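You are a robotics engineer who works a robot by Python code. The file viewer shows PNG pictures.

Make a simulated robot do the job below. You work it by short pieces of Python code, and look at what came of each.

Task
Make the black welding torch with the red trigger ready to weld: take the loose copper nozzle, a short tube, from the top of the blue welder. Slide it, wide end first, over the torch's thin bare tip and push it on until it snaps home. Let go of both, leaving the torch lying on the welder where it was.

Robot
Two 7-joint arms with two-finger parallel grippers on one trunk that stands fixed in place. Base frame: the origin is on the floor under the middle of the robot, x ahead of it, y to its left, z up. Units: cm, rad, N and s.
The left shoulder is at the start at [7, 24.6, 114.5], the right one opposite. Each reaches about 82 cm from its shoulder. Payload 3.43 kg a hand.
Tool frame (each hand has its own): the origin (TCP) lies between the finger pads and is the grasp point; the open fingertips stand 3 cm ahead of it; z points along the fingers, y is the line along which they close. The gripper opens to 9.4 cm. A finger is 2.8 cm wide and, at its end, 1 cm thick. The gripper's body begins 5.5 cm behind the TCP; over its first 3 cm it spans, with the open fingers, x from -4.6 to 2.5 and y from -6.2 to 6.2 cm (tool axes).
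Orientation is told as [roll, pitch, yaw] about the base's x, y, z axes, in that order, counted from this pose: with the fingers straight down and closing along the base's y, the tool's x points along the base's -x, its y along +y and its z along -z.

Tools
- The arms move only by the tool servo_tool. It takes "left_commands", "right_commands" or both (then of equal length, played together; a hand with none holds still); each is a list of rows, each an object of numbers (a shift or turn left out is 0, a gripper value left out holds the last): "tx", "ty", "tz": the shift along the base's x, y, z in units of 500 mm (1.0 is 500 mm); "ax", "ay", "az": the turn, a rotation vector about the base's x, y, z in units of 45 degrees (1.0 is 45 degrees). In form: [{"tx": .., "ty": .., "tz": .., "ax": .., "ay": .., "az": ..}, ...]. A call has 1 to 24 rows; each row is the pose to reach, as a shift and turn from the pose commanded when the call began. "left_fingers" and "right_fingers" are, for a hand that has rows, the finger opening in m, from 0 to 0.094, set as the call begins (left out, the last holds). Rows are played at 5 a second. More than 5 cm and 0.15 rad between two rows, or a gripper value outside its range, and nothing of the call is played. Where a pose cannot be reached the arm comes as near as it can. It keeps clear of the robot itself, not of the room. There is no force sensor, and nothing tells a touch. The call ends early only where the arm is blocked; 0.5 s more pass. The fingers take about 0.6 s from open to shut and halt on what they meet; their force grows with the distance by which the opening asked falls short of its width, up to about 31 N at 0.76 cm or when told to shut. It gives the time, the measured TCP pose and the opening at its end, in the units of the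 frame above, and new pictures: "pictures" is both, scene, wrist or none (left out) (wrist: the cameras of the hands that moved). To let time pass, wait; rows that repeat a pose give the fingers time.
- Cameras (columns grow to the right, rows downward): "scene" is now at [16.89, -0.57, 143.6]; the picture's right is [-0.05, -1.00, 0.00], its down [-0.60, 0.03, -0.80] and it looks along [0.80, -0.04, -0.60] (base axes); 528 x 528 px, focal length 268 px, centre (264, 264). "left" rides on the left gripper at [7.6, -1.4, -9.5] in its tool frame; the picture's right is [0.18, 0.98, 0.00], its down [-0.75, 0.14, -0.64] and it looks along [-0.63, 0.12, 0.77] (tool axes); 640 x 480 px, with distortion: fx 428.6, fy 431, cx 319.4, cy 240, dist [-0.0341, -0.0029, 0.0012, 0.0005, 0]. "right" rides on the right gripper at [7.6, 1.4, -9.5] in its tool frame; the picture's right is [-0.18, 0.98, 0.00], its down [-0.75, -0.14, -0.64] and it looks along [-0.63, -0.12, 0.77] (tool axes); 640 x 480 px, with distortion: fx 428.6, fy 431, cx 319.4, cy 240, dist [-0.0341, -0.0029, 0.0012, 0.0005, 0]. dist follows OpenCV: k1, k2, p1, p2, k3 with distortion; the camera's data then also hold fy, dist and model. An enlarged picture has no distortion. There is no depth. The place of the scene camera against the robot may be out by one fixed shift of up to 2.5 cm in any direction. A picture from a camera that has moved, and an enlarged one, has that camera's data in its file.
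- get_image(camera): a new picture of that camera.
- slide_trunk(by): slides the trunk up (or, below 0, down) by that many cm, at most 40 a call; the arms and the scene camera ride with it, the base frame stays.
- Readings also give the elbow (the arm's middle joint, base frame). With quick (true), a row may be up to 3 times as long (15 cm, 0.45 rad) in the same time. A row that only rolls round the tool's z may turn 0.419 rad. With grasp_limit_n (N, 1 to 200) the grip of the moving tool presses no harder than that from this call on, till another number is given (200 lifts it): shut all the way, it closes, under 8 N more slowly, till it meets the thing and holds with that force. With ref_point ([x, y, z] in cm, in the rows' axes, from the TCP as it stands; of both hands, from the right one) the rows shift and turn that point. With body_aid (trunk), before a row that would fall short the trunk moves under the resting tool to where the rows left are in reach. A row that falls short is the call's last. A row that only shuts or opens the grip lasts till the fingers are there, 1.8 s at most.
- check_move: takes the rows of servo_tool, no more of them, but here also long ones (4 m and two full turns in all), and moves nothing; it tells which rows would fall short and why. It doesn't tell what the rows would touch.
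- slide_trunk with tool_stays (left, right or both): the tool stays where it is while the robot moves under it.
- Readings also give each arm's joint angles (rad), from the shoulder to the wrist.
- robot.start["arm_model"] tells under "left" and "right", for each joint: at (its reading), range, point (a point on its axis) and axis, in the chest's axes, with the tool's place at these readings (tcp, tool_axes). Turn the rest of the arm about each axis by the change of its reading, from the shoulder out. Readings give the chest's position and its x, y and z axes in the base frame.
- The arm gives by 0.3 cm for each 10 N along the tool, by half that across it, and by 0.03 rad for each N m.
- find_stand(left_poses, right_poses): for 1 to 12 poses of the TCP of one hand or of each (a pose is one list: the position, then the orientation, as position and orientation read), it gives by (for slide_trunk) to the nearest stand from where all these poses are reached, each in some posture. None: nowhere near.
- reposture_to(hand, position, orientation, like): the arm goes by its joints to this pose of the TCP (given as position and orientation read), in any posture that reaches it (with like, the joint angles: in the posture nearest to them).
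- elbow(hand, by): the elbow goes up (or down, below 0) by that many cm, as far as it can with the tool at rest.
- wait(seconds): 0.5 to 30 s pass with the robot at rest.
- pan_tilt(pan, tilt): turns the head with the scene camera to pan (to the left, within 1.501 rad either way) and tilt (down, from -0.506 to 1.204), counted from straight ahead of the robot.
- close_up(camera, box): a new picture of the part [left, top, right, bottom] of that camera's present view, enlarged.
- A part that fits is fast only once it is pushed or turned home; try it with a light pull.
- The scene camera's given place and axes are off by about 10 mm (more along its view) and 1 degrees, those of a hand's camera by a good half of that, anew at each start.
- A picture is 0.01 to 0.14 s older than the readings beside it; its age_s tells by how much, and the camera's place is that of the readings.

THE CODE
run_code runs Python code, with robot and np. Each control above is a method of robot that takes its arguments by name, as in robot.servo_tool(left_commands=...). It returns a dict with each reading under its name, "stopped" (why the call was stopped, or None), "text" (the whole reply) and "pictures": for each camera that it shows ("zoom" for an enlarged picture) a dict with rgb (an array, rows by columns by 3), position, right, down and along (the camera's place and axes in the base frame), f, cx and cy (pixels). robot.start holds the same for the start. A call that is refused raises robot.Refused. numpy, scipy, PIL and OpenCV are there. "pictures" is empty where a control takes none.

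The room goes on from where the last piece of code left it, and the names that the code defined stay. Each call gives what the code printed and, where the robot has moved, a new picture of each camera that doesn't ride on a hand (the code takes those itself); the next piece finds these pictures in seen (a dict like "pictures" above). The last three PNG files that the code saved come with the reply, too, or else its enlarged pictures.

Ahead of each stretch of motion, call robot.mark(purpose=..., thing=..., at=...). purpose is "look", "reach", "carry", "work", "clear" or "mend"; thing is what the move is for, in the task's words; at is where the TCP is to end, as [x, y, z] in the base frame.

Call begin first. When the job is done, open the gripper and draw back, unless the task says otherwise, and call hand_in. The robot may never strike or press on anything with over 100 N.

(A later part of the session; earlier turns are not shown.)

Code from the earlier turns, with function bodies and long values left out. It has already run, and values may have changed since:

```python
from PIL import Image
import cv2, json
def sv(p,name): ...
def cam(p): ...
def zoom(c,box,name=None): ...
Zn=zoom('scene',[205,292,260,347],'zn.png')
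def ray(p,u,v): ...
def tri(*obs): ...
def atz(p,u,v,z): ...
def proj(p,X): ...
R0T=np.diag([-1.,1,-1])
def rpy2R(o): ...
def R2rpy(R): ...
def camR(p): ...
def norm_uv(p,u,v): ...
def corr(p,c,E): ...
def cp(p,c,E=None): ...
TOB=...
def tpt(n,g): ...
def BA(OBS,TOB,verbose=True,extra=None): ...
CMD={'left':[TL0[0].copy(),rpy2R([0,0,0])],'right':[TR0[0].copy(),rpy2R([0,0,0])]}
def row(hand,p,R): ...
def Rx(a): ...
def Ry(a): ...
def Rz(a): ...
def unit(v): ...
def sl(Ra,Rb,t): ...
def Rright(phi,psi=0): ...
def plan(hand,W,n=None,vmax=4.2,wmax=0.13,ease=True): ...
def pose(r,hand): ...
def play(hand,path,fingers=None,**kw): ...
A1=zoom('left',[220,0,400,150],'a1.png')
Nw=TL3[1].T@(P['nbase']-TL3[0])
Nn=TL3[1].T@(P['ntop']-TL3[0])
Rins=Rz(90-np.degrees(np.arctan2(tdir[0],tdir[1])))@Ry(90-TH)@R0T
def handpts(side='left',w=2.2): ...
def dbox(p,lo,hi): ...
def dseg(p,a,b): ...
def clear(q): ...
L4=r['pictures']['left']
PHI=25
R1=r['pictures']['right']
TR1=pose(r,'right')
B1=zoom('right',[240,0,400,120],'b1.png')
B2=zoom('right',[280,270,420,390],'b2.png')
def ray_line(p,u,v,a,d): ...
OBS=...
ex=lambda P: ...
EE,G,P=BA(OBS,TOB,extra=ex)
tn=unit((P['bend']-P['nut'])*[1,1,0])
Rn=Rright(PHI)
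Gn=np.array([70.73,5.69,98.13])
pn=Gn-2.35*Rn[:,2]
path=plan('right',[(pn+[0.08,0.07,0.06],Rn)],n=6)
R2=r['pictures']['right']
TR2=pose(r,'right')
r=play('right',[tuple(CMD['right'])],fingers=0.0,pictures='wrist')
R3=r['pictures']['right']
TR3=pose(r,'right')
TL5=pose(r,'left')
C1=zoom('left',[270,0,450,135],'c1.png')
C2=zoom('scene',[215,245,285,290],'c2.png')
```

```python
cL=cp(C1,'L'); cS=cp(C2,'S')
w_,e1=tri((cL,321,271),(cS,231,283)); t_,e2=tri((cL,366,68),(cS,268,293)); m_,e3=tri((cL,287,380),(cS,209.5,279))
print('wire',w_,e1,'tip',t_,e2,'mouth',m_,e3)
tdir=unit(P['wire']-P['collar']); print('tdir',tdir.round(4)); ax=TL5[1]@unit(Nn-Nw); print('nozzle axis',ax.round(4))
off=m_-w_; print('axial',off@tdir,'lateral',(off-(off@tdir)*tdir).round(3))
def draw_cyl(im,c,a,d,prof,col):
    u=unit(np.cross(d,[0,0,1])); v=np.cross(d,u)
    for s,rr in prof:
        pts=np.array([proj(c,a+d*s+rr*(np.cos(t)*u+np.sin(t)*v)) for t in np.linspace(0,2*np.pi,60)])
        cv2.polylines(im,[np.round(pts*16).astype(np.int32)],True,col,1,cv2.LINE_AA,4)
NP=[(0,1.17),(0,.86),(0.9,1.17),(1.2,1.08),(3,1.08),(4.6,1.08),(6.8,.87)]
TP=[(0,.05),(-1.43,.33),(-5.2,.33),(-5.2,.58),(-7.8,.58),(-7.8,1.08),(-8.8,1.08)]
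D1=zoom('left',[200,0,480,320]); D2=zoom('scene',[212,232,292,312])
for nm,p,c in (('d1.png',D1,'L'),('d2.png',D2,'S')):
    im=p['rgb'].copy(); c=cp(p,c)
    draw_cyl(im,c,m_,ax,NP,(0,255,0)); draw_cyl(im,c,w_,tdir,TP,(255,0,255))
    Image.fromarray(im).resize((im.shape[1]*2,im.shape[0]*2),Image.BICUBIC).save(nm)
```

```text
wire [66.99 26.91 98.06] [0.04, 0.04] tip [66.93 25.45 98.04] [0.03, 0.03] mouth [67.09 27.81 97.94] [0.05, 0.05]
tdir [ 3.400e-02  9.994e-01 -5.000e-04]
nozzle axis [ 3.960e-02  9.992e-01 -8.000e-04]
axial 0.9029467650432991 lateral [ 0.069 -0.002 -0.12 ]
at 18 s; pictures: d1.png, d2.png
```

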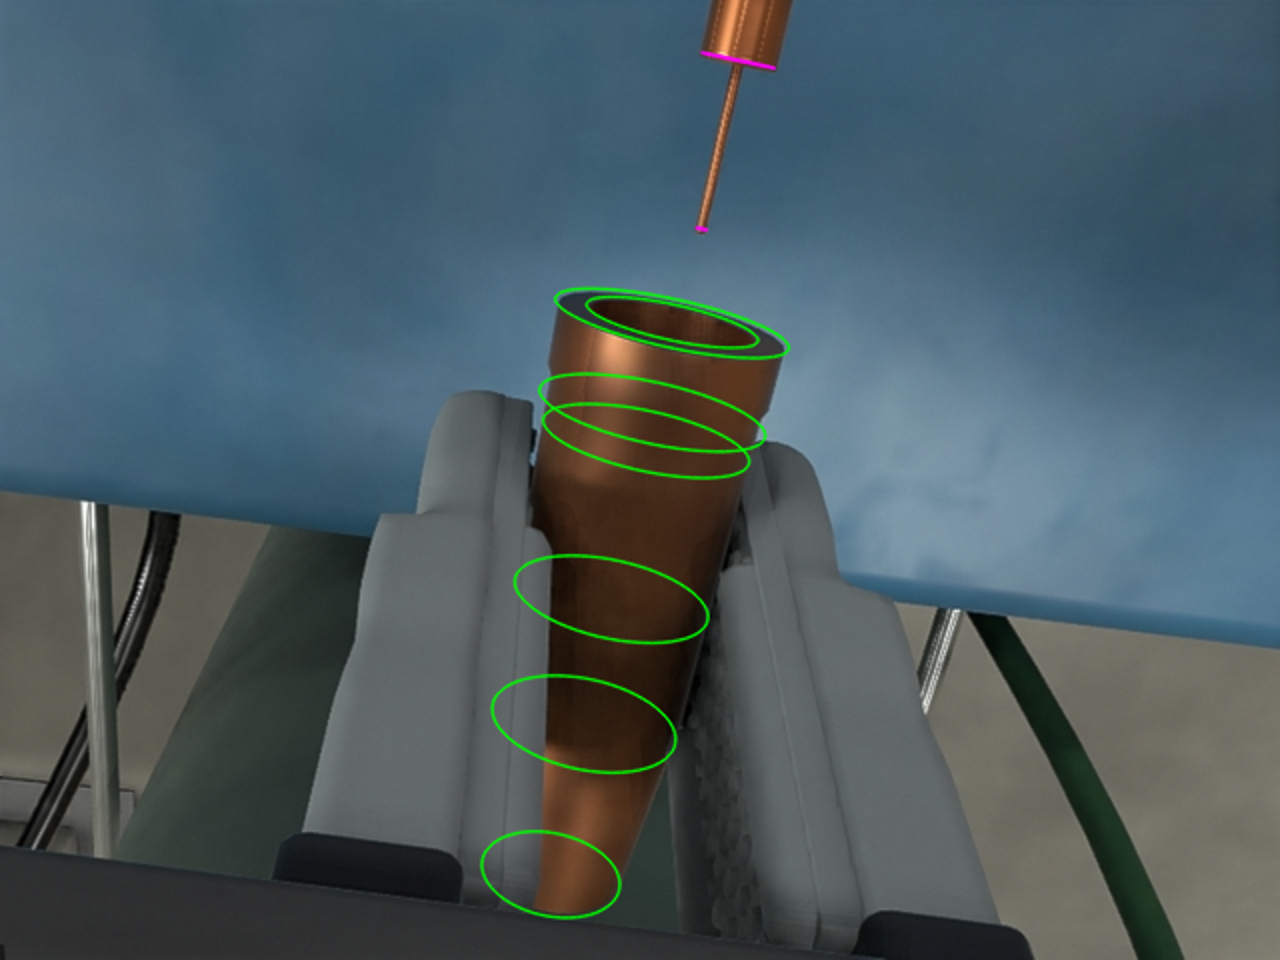

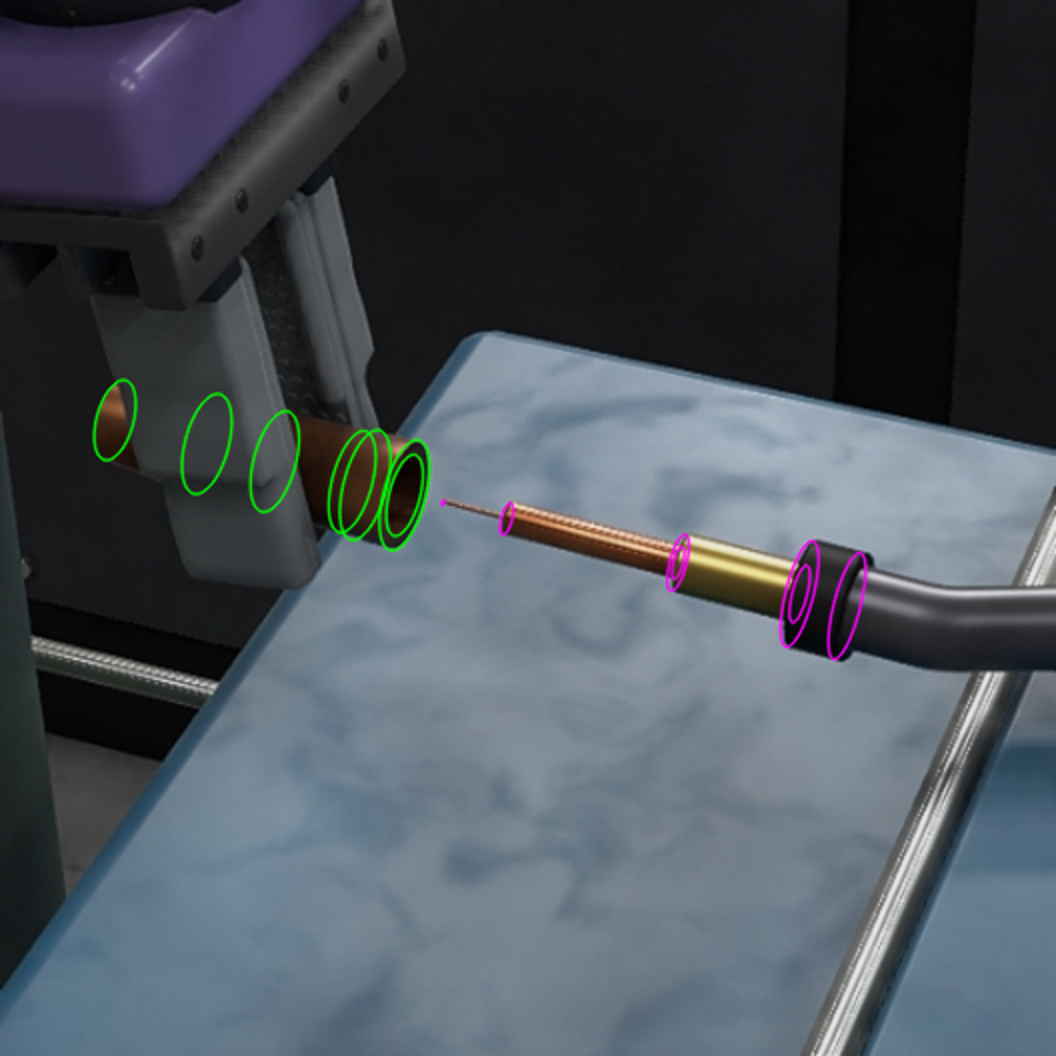

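```python
tdir=unit([0.036,1,0])
base=CMD['left'][0]+np.array([-0.07,0,0.10])
p1=base-tdir*5.3
print(robot.check_move(left_commands=[row('left',p1,Rins),row('left',base-tdir*9.6,Rins)])['text'])
path=[(base-tdir*s,Rins) for s in (0.3,0.9,1.7,2.6,3.5,4.3,4.9,5.3)]
robot.mark(purpose='carry',thing='copper nozzle',at=(base-tdir*8.7).round(1).tolist())
r=play('left',path,pictures='wrist')
L6=r['pictures']['left']; TL6=pose(r,'left'); sv(L6,'l6.png'); print('right',r['right_position'],r['right_gripper_width'])
C3=zoom('left',[270,0,450,135],'c3.png')
C4=zoom('scene',[228,240,298,310],'c4.png')
```

```text
every row is in reach
rows 8 stopped None t 20.1 pos [66.72 25.81 99.47] err [-0.16  0.17 -0.08] rot err [-0.0035 -0.0008  0.    ] w 2.16
joints [1.836, 0.431, 1.042, 0.759, -0.398, -1.731, 2.279] elbow [33.62, 34.49, 120.26] chest [-0.03, -0.06, 114.28]
right [69.75, 5.35, 100.17] 1.64
at 20 s; pictures: scene, l6.png, c3.png, c4.png
```

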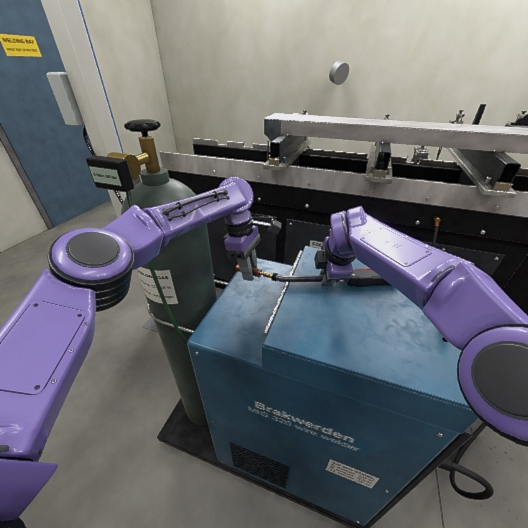

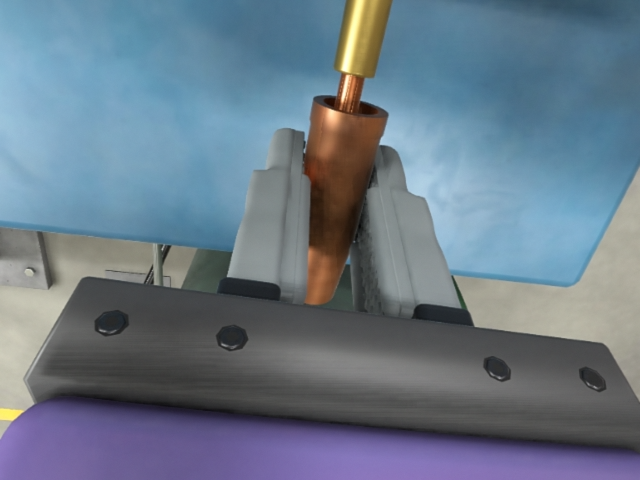

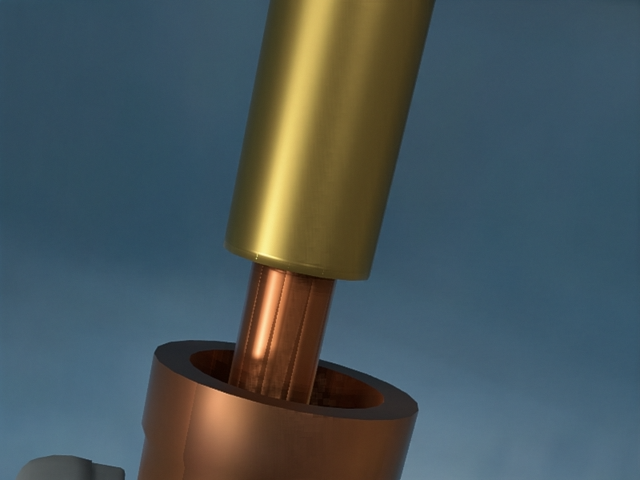

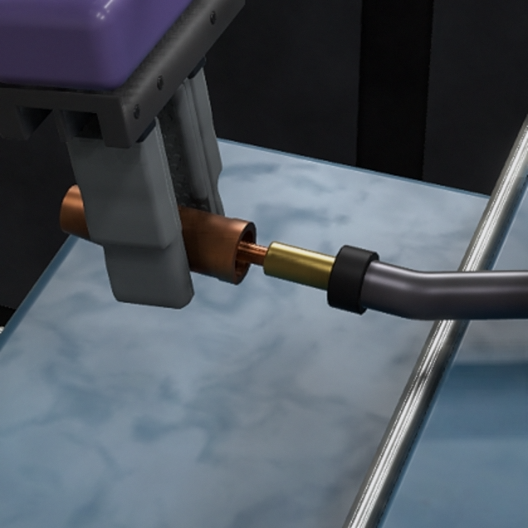

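```python
cL=cp(C3,'L'); cS=cp(C4,'S')
b_,e1=tri((cL,298,262),(cS,271,258.5)); m2,e3=tri((cL,287,380),(cS,245,253))
print('brass',b_,e1,'mouth',m2,e3)
off=m2-b_; print('axial',off@tdir,'lateral',(off-(off@tdir)*tdir).round(3))
ax=TL6[1]@unit(Nn-Nw); print(ax.round(4))
TPb=[(0,.33),(0,.58),(-2.6,.58),(-2.6,1.08),(-3.6,1.08)]
D1=zoom('left',[240,0,460,165]); D2=zoom('scene',[228,240,298,310])
for nm,p,c in (('d1.png',D1,'L'),('d2.png',D2,'S')):
    im=p['rgb'].copy(); c=cp(p,c)
    draw_cyl(im,c,m2,ax,NP,(0,255,0)); draw_cyl(im,c,b_,tdir,TPb+[(-1,.58)],(255,0,255))
    Image.fromarray(im).resize((im.shape[1]*2,im.shape[0]*2),Image.BICUBIC).save(nm)
```

```text
brass [66.72 21.57 98.14] [0.06, 0.06] mouth [66.64 22.5  98.19] [0.05, 0.05]
axial 0.9265198095621405 lateral [-0.113  0.004  0.05 ]
[ 0.0416  0.9991 -0.0028]
at 20 s; pictures: d1.png, d2.png
```

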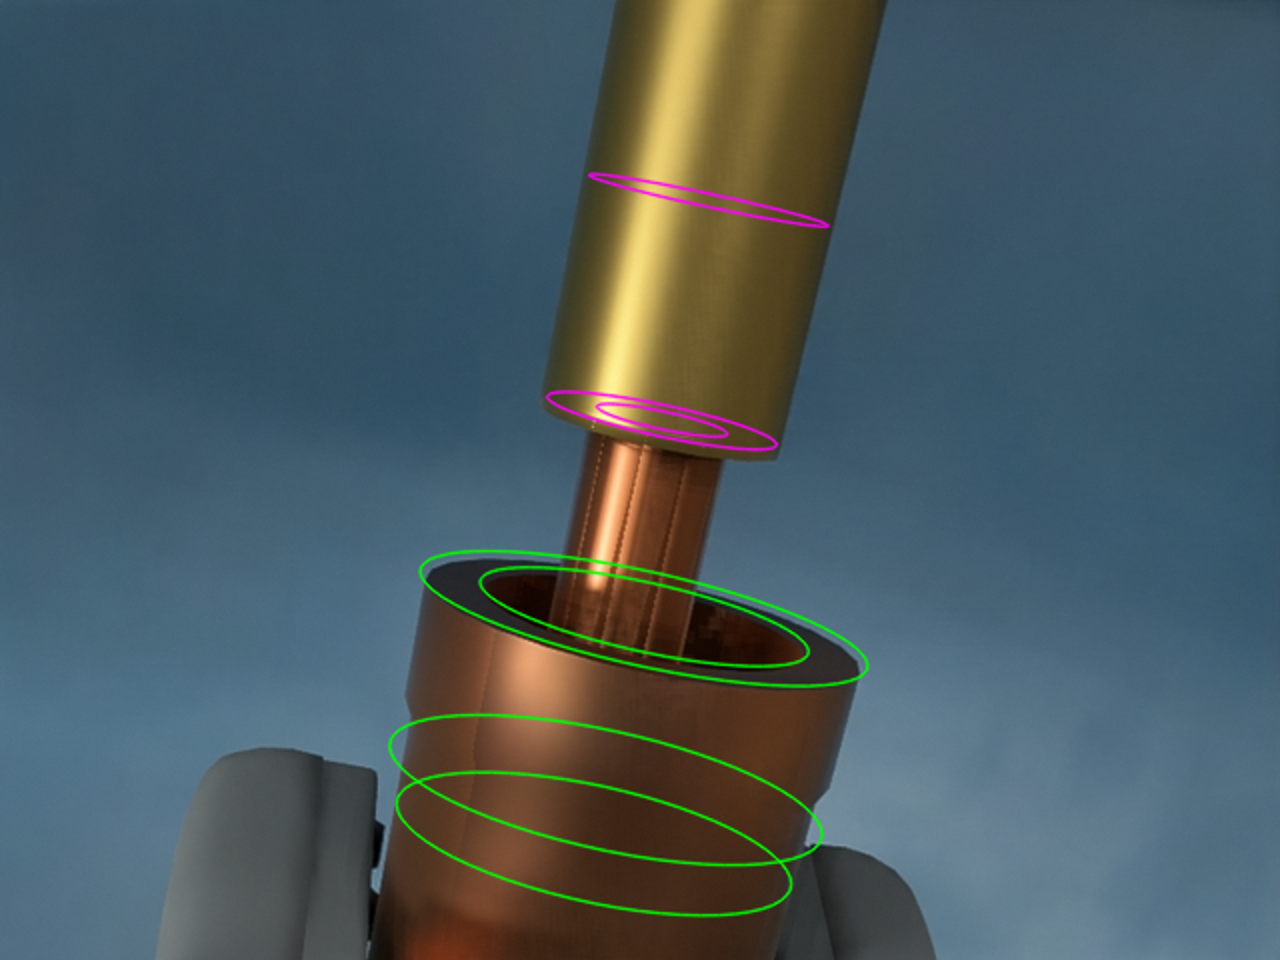

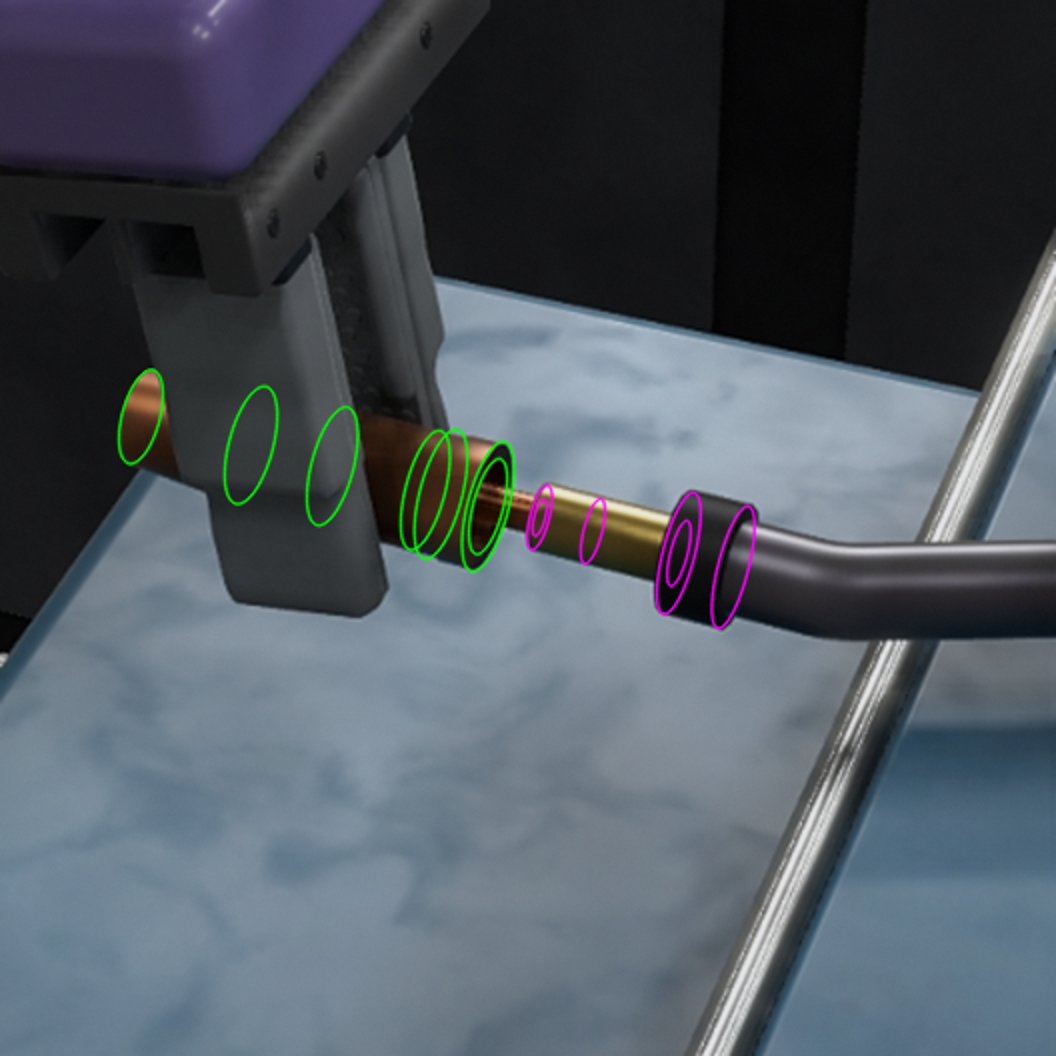

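```python
base2=CMD['left'][0]+np.array([0.11,0,-0.03])
path=[(base2-tdir*s,Rins) for s in (0.25,0.7,1.3,1.9,2.5,3.0,3.4,3.7,3.95)]
robot.mark(purpose='work',thing='copper nozzle',at=path[-1][0].round(1).tolist())
r=play('left',path,pictures='wrist')
L7=r['pictures']['left']; TL7=pose(r,'left'); sv(L7,'l7.png'); print('right',r['right_position'],r['right_orientation'],r['right_gripper_width'],R2rpy(TR3[1]))
C5=zoom('left',[270,0,450,135],'c5.png')
C6=zoom('scene',[228,240,298,310],'c6.png')
```

```text
rows 9 stopped None t 22.2 pos [66.65 22.4  99.5 ] err [-0.2   0.71 -0.02] rot err [0.0117 0.0035 0.0032] w 2.19
joints [1.848, 0.374, 1.018, 0.775, -0.389, -1.705, 2.332] elbow [34.09, 32.8, 120.4] chest [-0.04, -0.01, 114.28]
right [69.91, 4.89, 100.2] [-0.433, 0.01, 1.952] 1.64 [-4.390e-01 -1.000e-03  1.949e+00]
at 22 s; pictures: scene, l7.png, c5.png, c6.png
```

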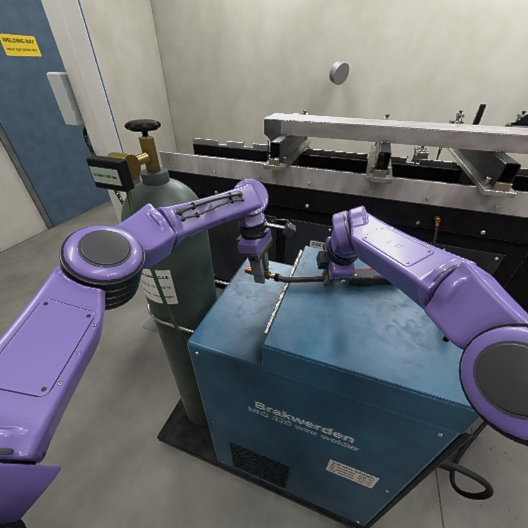

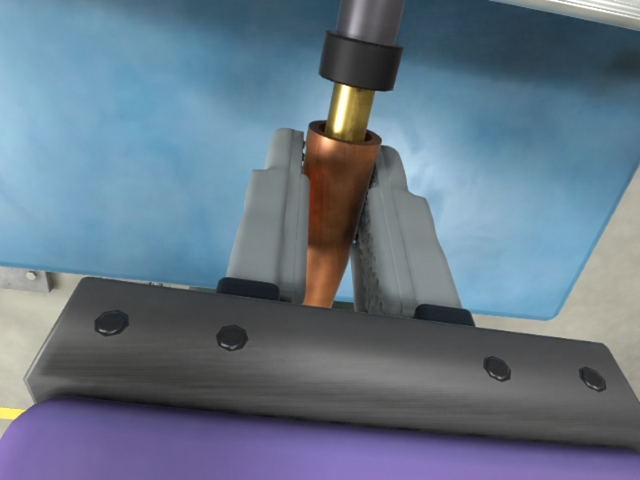

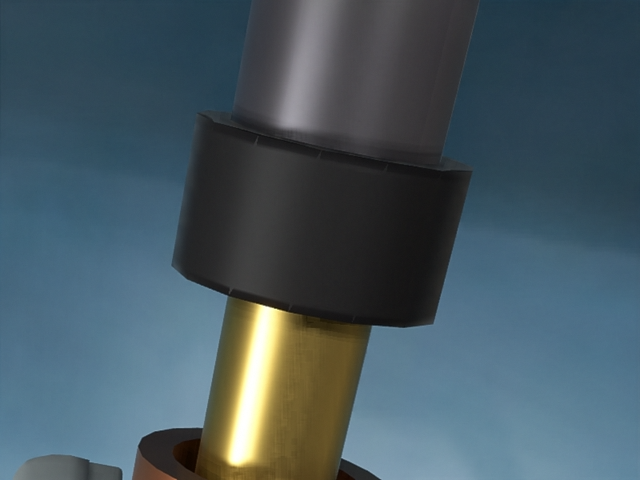

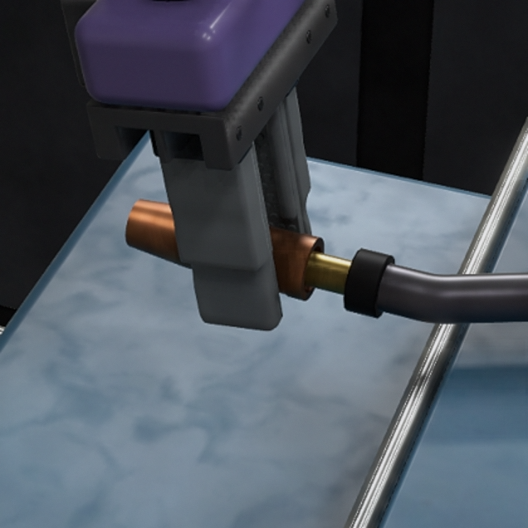

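```python
E1=zoom('left',[270,20,430,180],'e1.png')
E2=zoom('scene',[238,248,290,300],'e2.png')
r=robot.get_image(camera='right'); R4=r['pictures']['right']; sv(R4,'r4.png'); print(r['text'])
```

```text
taken
at 22 s; pictures: e1.png, e2.png, r4.png
```

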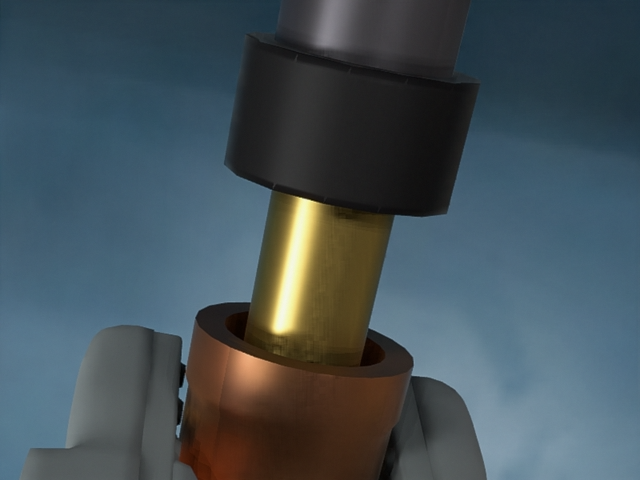

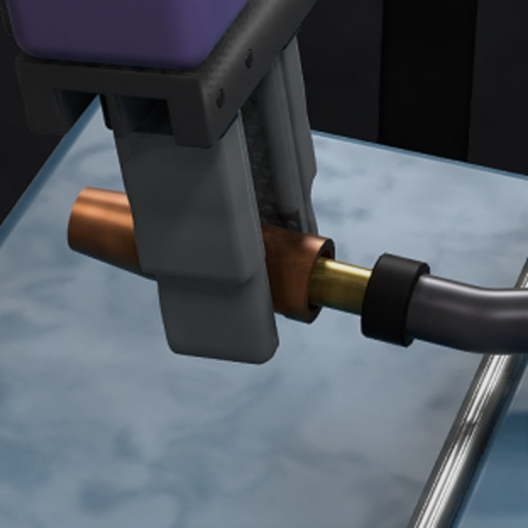

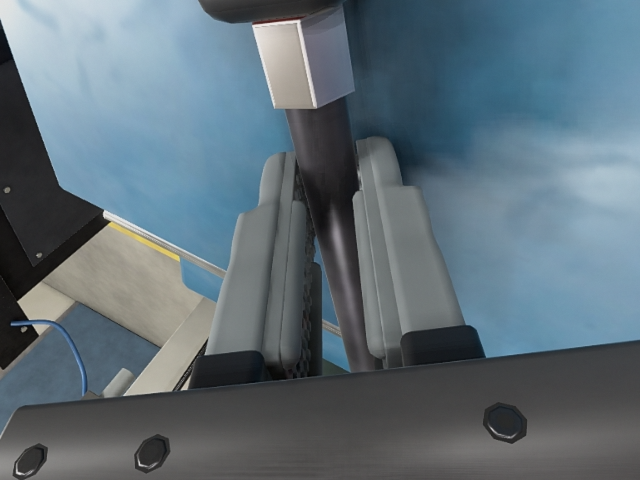

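```python
cL=cp(E1,'L'); cS=cp(E2,'S')
m3,e3=tri((cL,303.5,340),(cS,319,280)); cf,e4=tri((cL,335,187),(cS,379,297)); cb,e5=tri((cL,363,58),(cS,413,304))
print('mouth',m3,e3,'collar front',cf,e4,'collar back',cb,e5)
print('mouth in tool now',(TL7[1].T@(m3-TL7[0])).round(2),'before',(TL6[1].T@(m2-TL6[0])).round(2))
off=m3-cf; print('axial',off@tdir,'lateral',(off-(off@tdir)*tdir).round(3))
ax=TL7[1]@unit(Nn-Nw); print(ax.round(4))
TPc=[(-1,1.08),(0,1.08),(0,.58),(1,.58),(2.55,.58),(6.35,.33),(7.8,.05)]
D1=zoom('left',[200,0,480,320]); D2=E2
for nm,p,c in (('d1.png',D1,'L'),('d2.png',D2,'S')):
    im=p['rgb'].copy(); c=cp(p,c)
    draw_cyl(im,c,m3,ax,[(0,1.15),(0,.85),(4.6,1.08),(6.8,.87)],(0,255,0)); draw_cyl(im,c,cf,tdir,TPc,(255,0,255))
    Image.fromarray(im).resize((im.shape[1]*2,im.shape[0]*2),Image.BICUBIC).save(nm)
```

```text
mouth [66.66 20.01 98.18] [0.01, 0.01] collar front [66.63 18.45 98.11] [0.08, 0.08] collar back [66.58 17.41 98.17] [0.03, 0.03]
mouth in tool now [ 2.14 -0.11  1.69] before [ 3.03 -0.06  1.85]
axial 1.5600694023548936 lateral [-0.026  0.001  0.07 ]
[0.0385 0.9992 0.0122]
at 22 s; pictures: d1.png, d2.png
```

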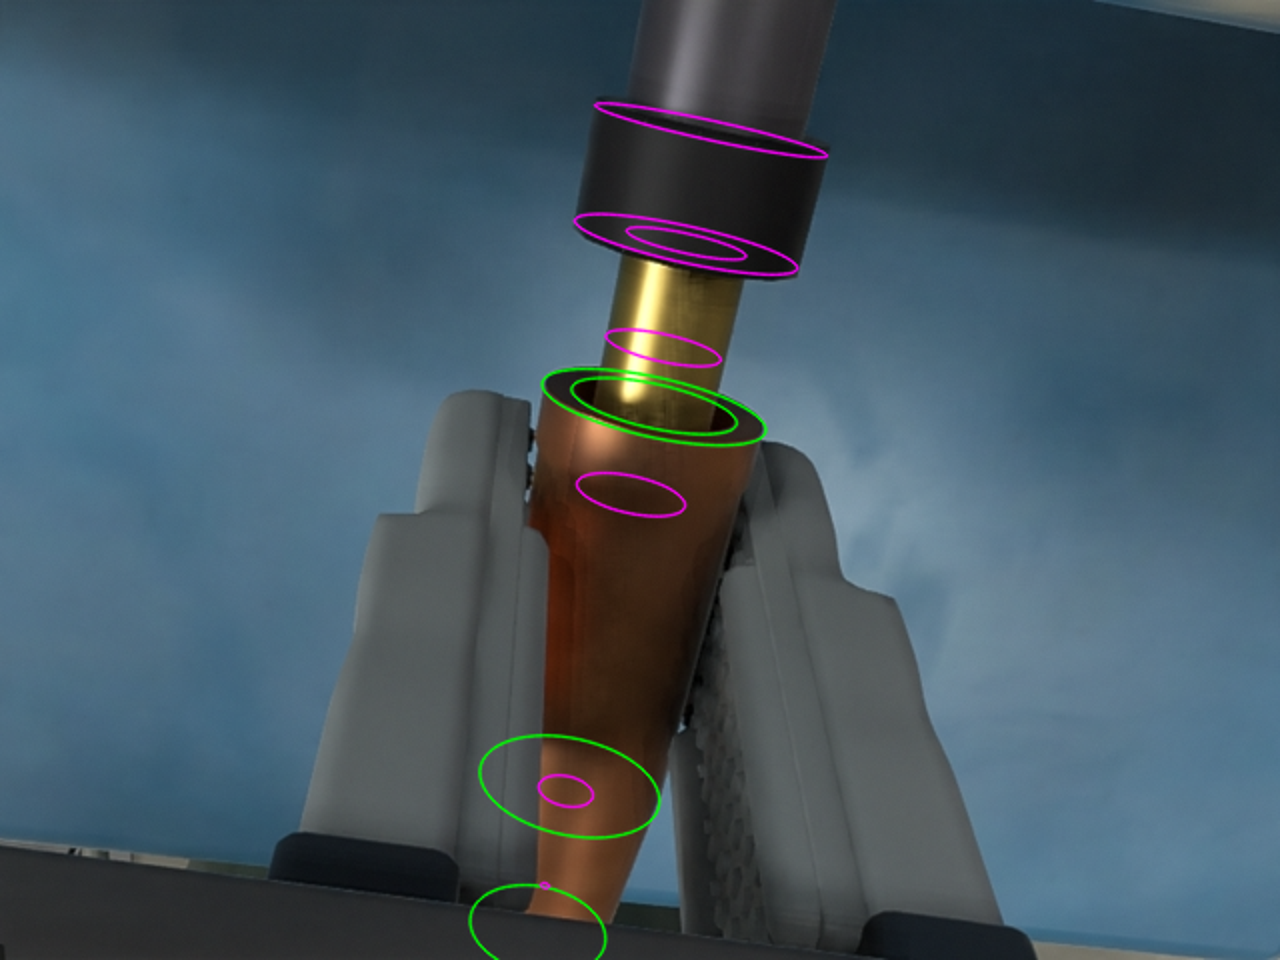

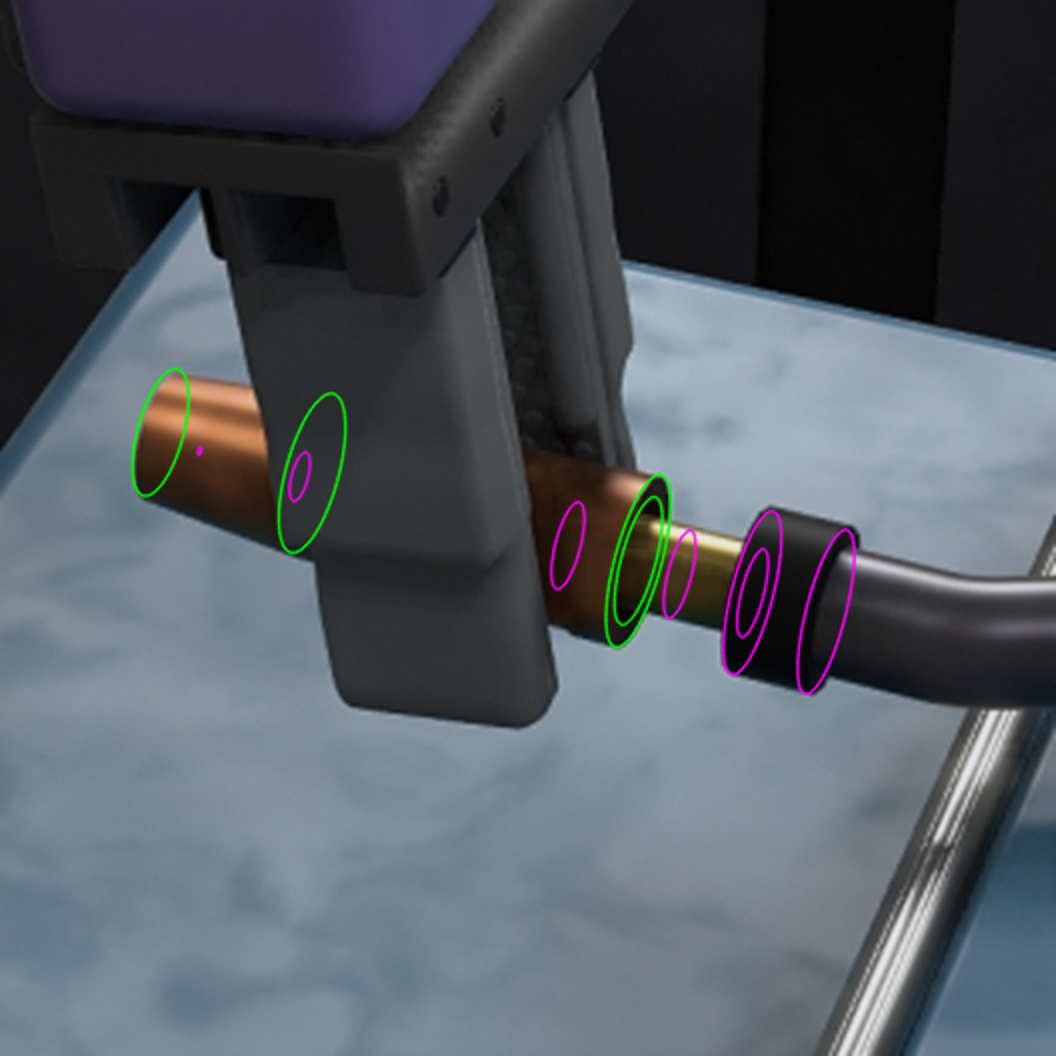

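```python
def enh(a,box,s,g=0.5):
    c=a[box[1]:box[3],box[0]:box[2]].astype(float)/255
    c=(np.clip(c*1.3,0,1)**g*255).astype(np.uint8)
    return Image.fromarray(c).resize((c.shape[1]*s,c.shape[0]*s),Image.BICUBIC)
enh(B2['rgb'],(130,330,290,440),6).save('i1.png')
enh(C1['rgb'],(140,320,430,440),3).save('i2.png')
enh(Zn['rgb'],(190,100,340,410),3).save('i3.png')
c=cp(A1,'L')
for h in (4.0,4.4,4.8,5.2): print(h,proj(c,P['nbase']+[0,0,h]).round(0))
```

```text
4.0 [324. 202.]
4.4 [319. 231.]
4.8 [315. 259.]
5.2 [311. 288.]
at 22 s; pictures: i1.png, i2.png, i3.png
```

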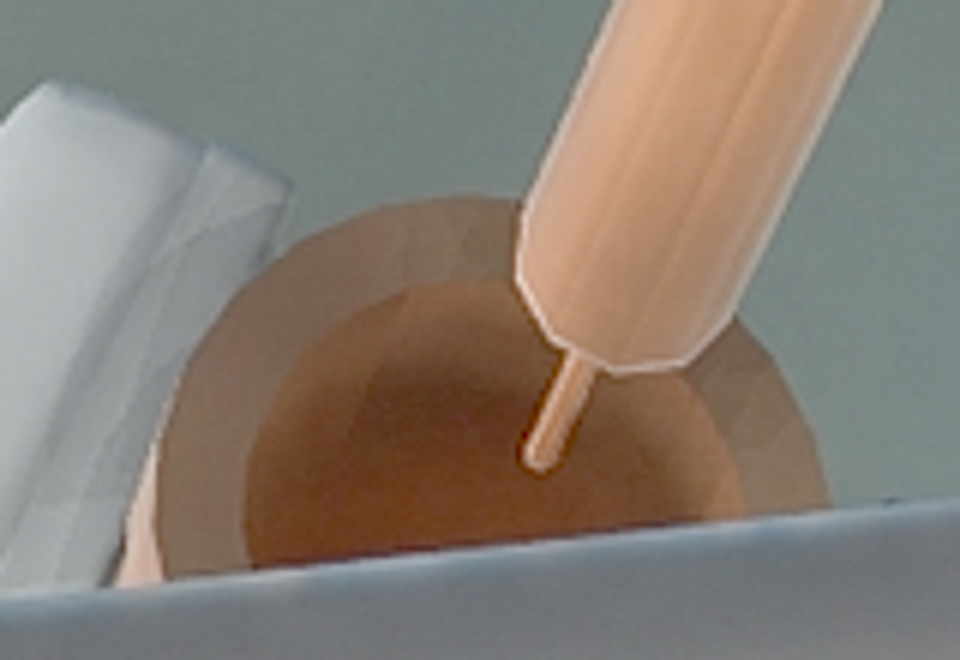

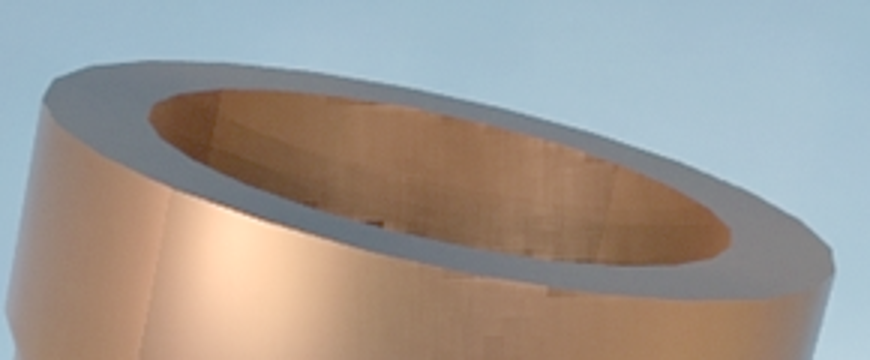

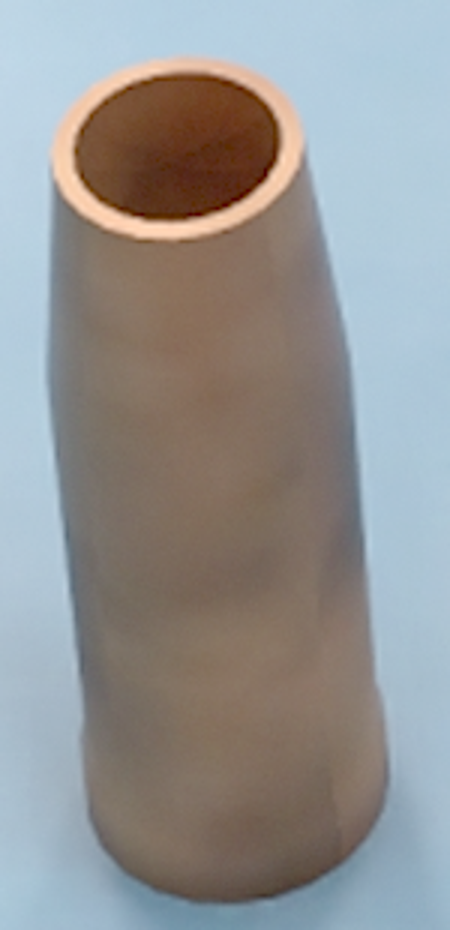

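```python
def look(tag):
    a=zoom('left',[270,20,430,180],tag+'l.png'); b=zoom('scene',[238,248,290,300],tag+'s.png'); return a,b
b3=CMD['left'][0].copy()
path=[(b3-tdir*s+np.array([0,0,-0.07])*min(1,s/0.3),Rins) for s in (0.1,0.2,0.3,0.4,0.5,0.6)]
robot.mark(purpose='work',thing='copper nozzle',at=path[-1][0].round(1).tolist())
r=play('left',path,pictures='wrist')
L8=r['pictures']['left']; TL8=pose(r,'left'); print('right',r['right_position'],r['right_orientation'],r['right_gripper_width'],r['right_joint angles'])
F1,F2=look('f')
R5=robot.get_image(camera='right')['pictures']['right']; sv(R5,'r5.png')
```

```text
rows 6 stopped None t 23.8 pos [66.7  21.85 99.45] err [-0.13  0.76  0.  ] rot err [0.0116 0.0025 0.0034] w 2.2
joints [1.829, 0.377, 1.066, 0.782, -0.431, -1.712, 2.356] elbow [34.56, 32.39, 120.42] chest [-0.0, 0.01, 114.54]
right [69.92, 4.88, 100.2] [-0.433, 0.01, 1.952] 1.64 [1.89, -0.276, 0.648, 0.567, 2.182, 1.136, 1.503]
at 24 s; pictures: scene, fl.png, fs.png, r5.png
```

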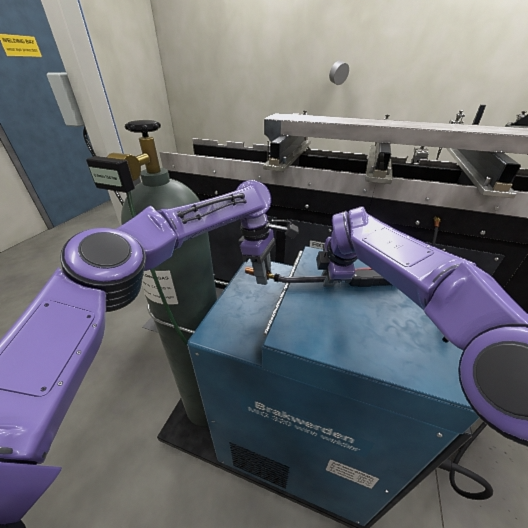

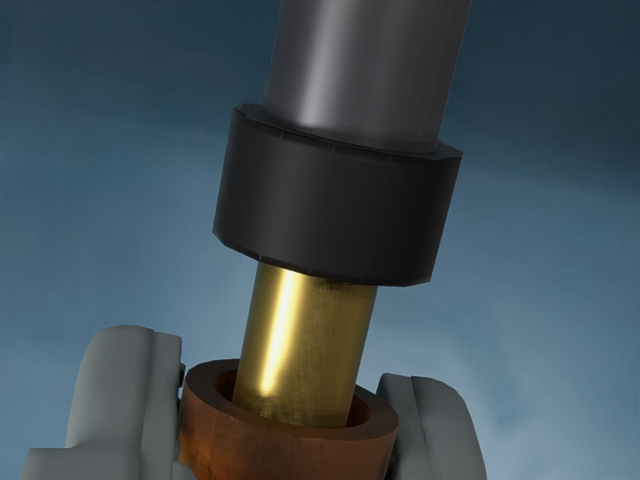

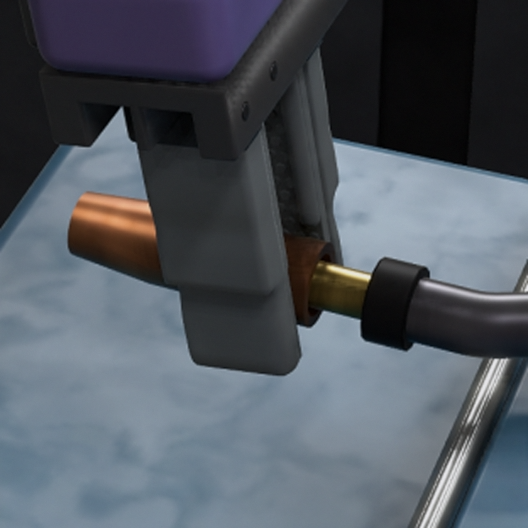

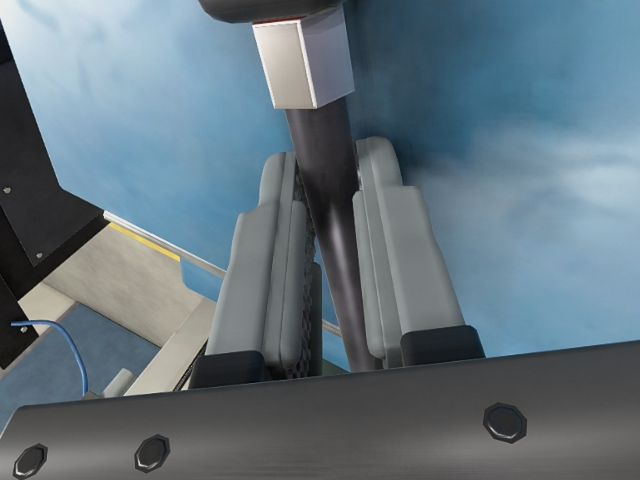

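```python
b4=CMD['left'][0].copy()
path=[(b4+tdir*s,Rins) for s in (0.3,0.7,1.1,1.4,1.6)]
robot.mark(purpose='work',thing='copper nozzle',at=path[-1][0].round(1).tolist())
r=play('left',path,pictures='wrist')
L9=r['pictures']['left']; TL9=pose(r,'left'); print('right',r['right_position'],r['right_orientation'],r['right_gripper_width'],r['right_joint angles'])
G1,G2=look('g')
```

```text
rows 5 stopped None t 25.1 pos [66.92 22.28 99.35] err [ 0.04 -0.41 -0.1 ] rot err [-0.0075  0.0003 -0.0021] w 2.19
joints [1.827, 0.387, 1.066, 0.775, -0.415, -1.71, 2.33] elbow [34.27, 33.09, 120.27] chest [0.06, 0.03, 114.47]
right [69.79, 5.3, 100.23] [-0.44, 0.009, 1.944] 1.64 [1.892, -0.284, 0.646, 0.569, 2.182, 1.127, 1.525]
at 25 s; pictures: scene, gl.png, gs.png
```

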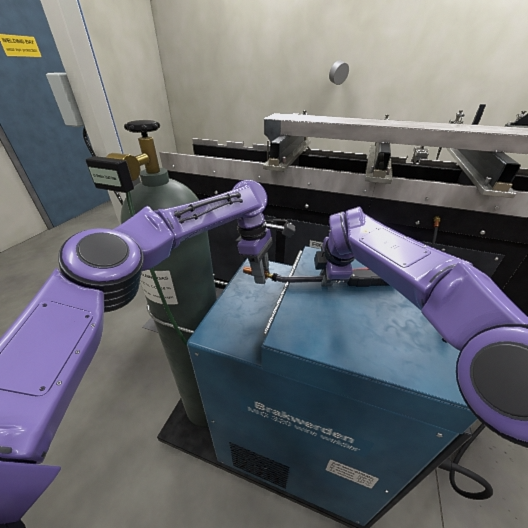

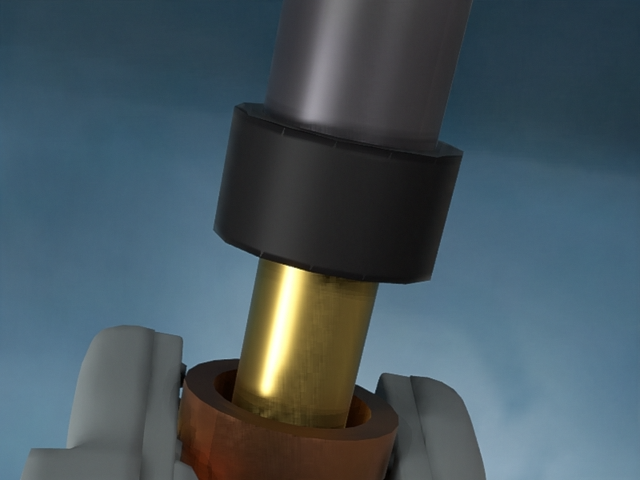

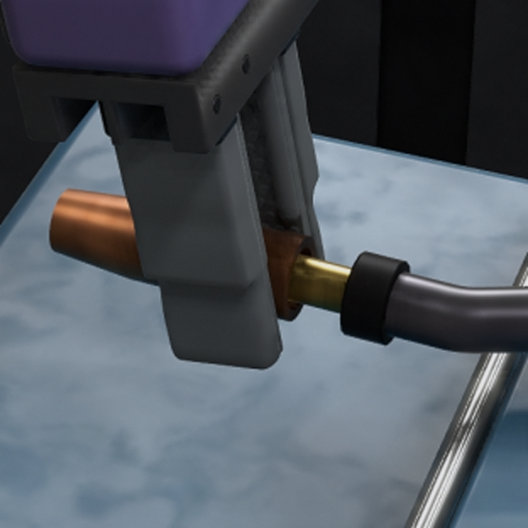

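```python
Rv=Rz(90-np.degrees(np.arctan2(tdir[0],tdir[1])))@R0T
b5=CMD['left'][0].copy()
pb=np.array([67.08,29.25,99.65])
path=[(b5,Rins)]+plan('left',[(pb,Rv)],n=7)
print(robot.check_move(left_commands=[row('left',*w) for w in path]+[row('left',pb-tdir*3.5,Rv)])['text'])
robot.mark(purpose='mend',thing='copper nozzle',at=pb.round(1).tolist())
r=play('left',path,fingers=0.034,pictures='wrist')
L10=r['pictures']['left']; TL10=pose(r,'left'); sv(L10,'l10.png'); print('right',r['right_position'],r['right_orientation'],r['right_gripper_width'],r['right_joint angles'])
H2=zoom('scene',[222,240,292,310],'hs.png')
```

```text
every row is in reach
rows 8 stopped None t 27.5 pos [66.93 29.38 99.51] err [-0.15  0.13 -0.14] rot err [-0.0001 -0.004  -0.0008] w 3.4
joints [1.868, 0.415, 0.953, 0.754, -0.487, -1.744, 2.29] elbow [33.78, 34.28, 121.01] chest [0.02, 0.03, 114.47]
right [69.75, 5.31, 100.23] [-0.441, 0.007, 1.949] 1.64 [1.892, -0.283, 0.648, 0.571, 2.182, 1.126, 1.522]
at 28 s; pictures: scene, l10.png, hs.png
```

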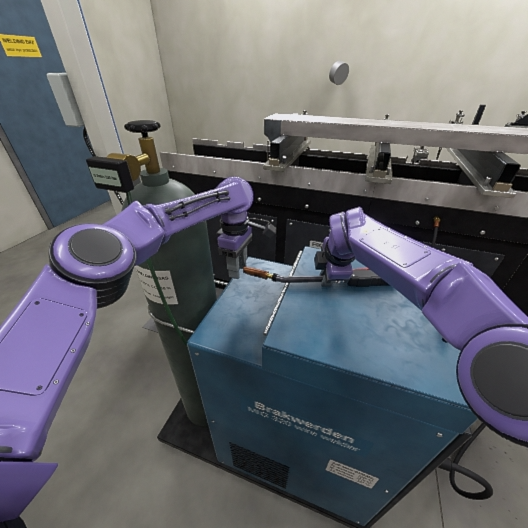

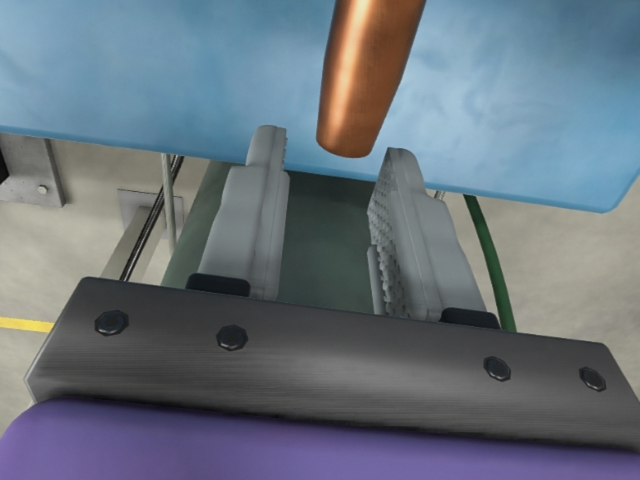

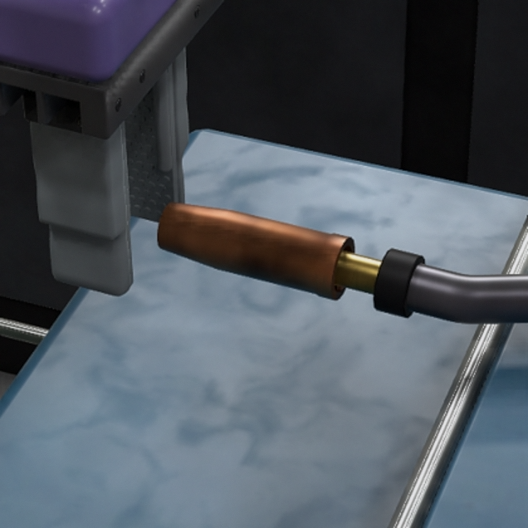

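```python
H1=zoom('left',[260,60,440,195],'hl.png')
cL=cp(H1,'L'); cS=cp(H2,'S')
print(proj(cL,[66.95,27.3,98.14]),proj(cS,[66.95,27.3,98.14]))
n_,e=tri((cp(L10,'L'),344.5,144.5),(cS,168,226)); print(n_,e,'in tool',(TL10[1].T@(n_-TL10[0])).round(2))
for X in ([1.4,-.25,3],[1.4,.25,3],[1.4,0,1.4],[2.0,0,1.4]): print(X,proj(cp(L10,'L'),TL10[0]+TL10[1]@np.array(X)).round(1))
```

```text
[296.16384353 280.23433001] [165.56251701 223.09370159]
[66.9  27.32 98.15] [0.15, 0.15] in tool [ 2.06 -0.04  1.36]
[1.4, -0.25, 3] [332.4 133.4]
[1.4, 0.25, 3] [346.8 136. ]
[1.4, 0, 1.4] [341.4 158.1]
[2.0, 0, 1.4] [345.8 140.8]
at 28 s; pictures: hl.png
```

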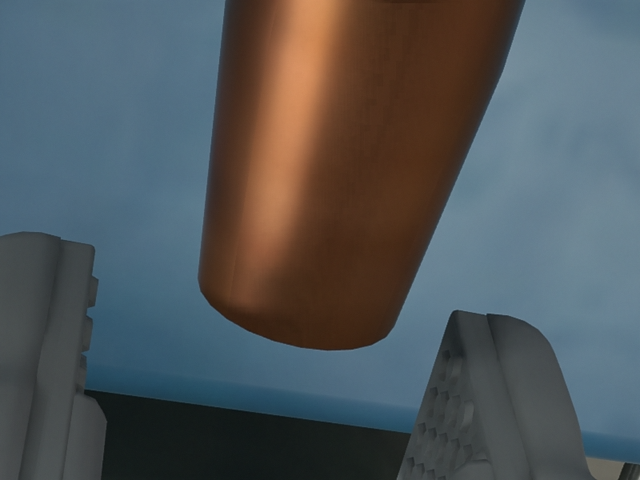

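```python
b6=CMD['left'][0].copy()
path=[(b6,Rv)]+[(b6-tdir*s,Rv) for s in (0.3,0.65,1.0,1.35,1.7,2.05,2.35,2.65,2.9)]
robot.mark(purpose='work',thing='copper nozzle',at=path[-1][0].round(1).tolist())
r=play('left',path,fingers=0.005,pictures='wrist')
L11=r['pictures']['left']; TL11=pose(r,'left'); sv(L11,'l11.png'); print('right',r['right_position'],r['right_orientation'],r['right_gripper_width'],r['right_joint angles'])
I2=zoom('scene',[222,240,292,310],'is.png')
R6=robot.get_image(camera='right')['pictures']['right']; sv(R6,'r6.png')
```

```text
rows 10 stopped None t 30.3 pos [67.   27.1  99.67] err [0.02 0.75 0.02] rot err [ 0.0079 -0.0023  0.0002] w 0.58
joints [1.876, 0.384, 0.965, 0.773, -0.492, -1.751, 2.344] elbow [34.08, 32.98, 120.86] chest [-0.04, 0.13, 114.27]
right [69.73, 5.02, 100.17] [-0.434, 0.01, 1.956] 1.64 [1.897, -0.276, 0.651, 0.569, 2.182, 1.14, 1.501]
at 30 s; pictures: scene, l11.png, is.png, r6.png
```

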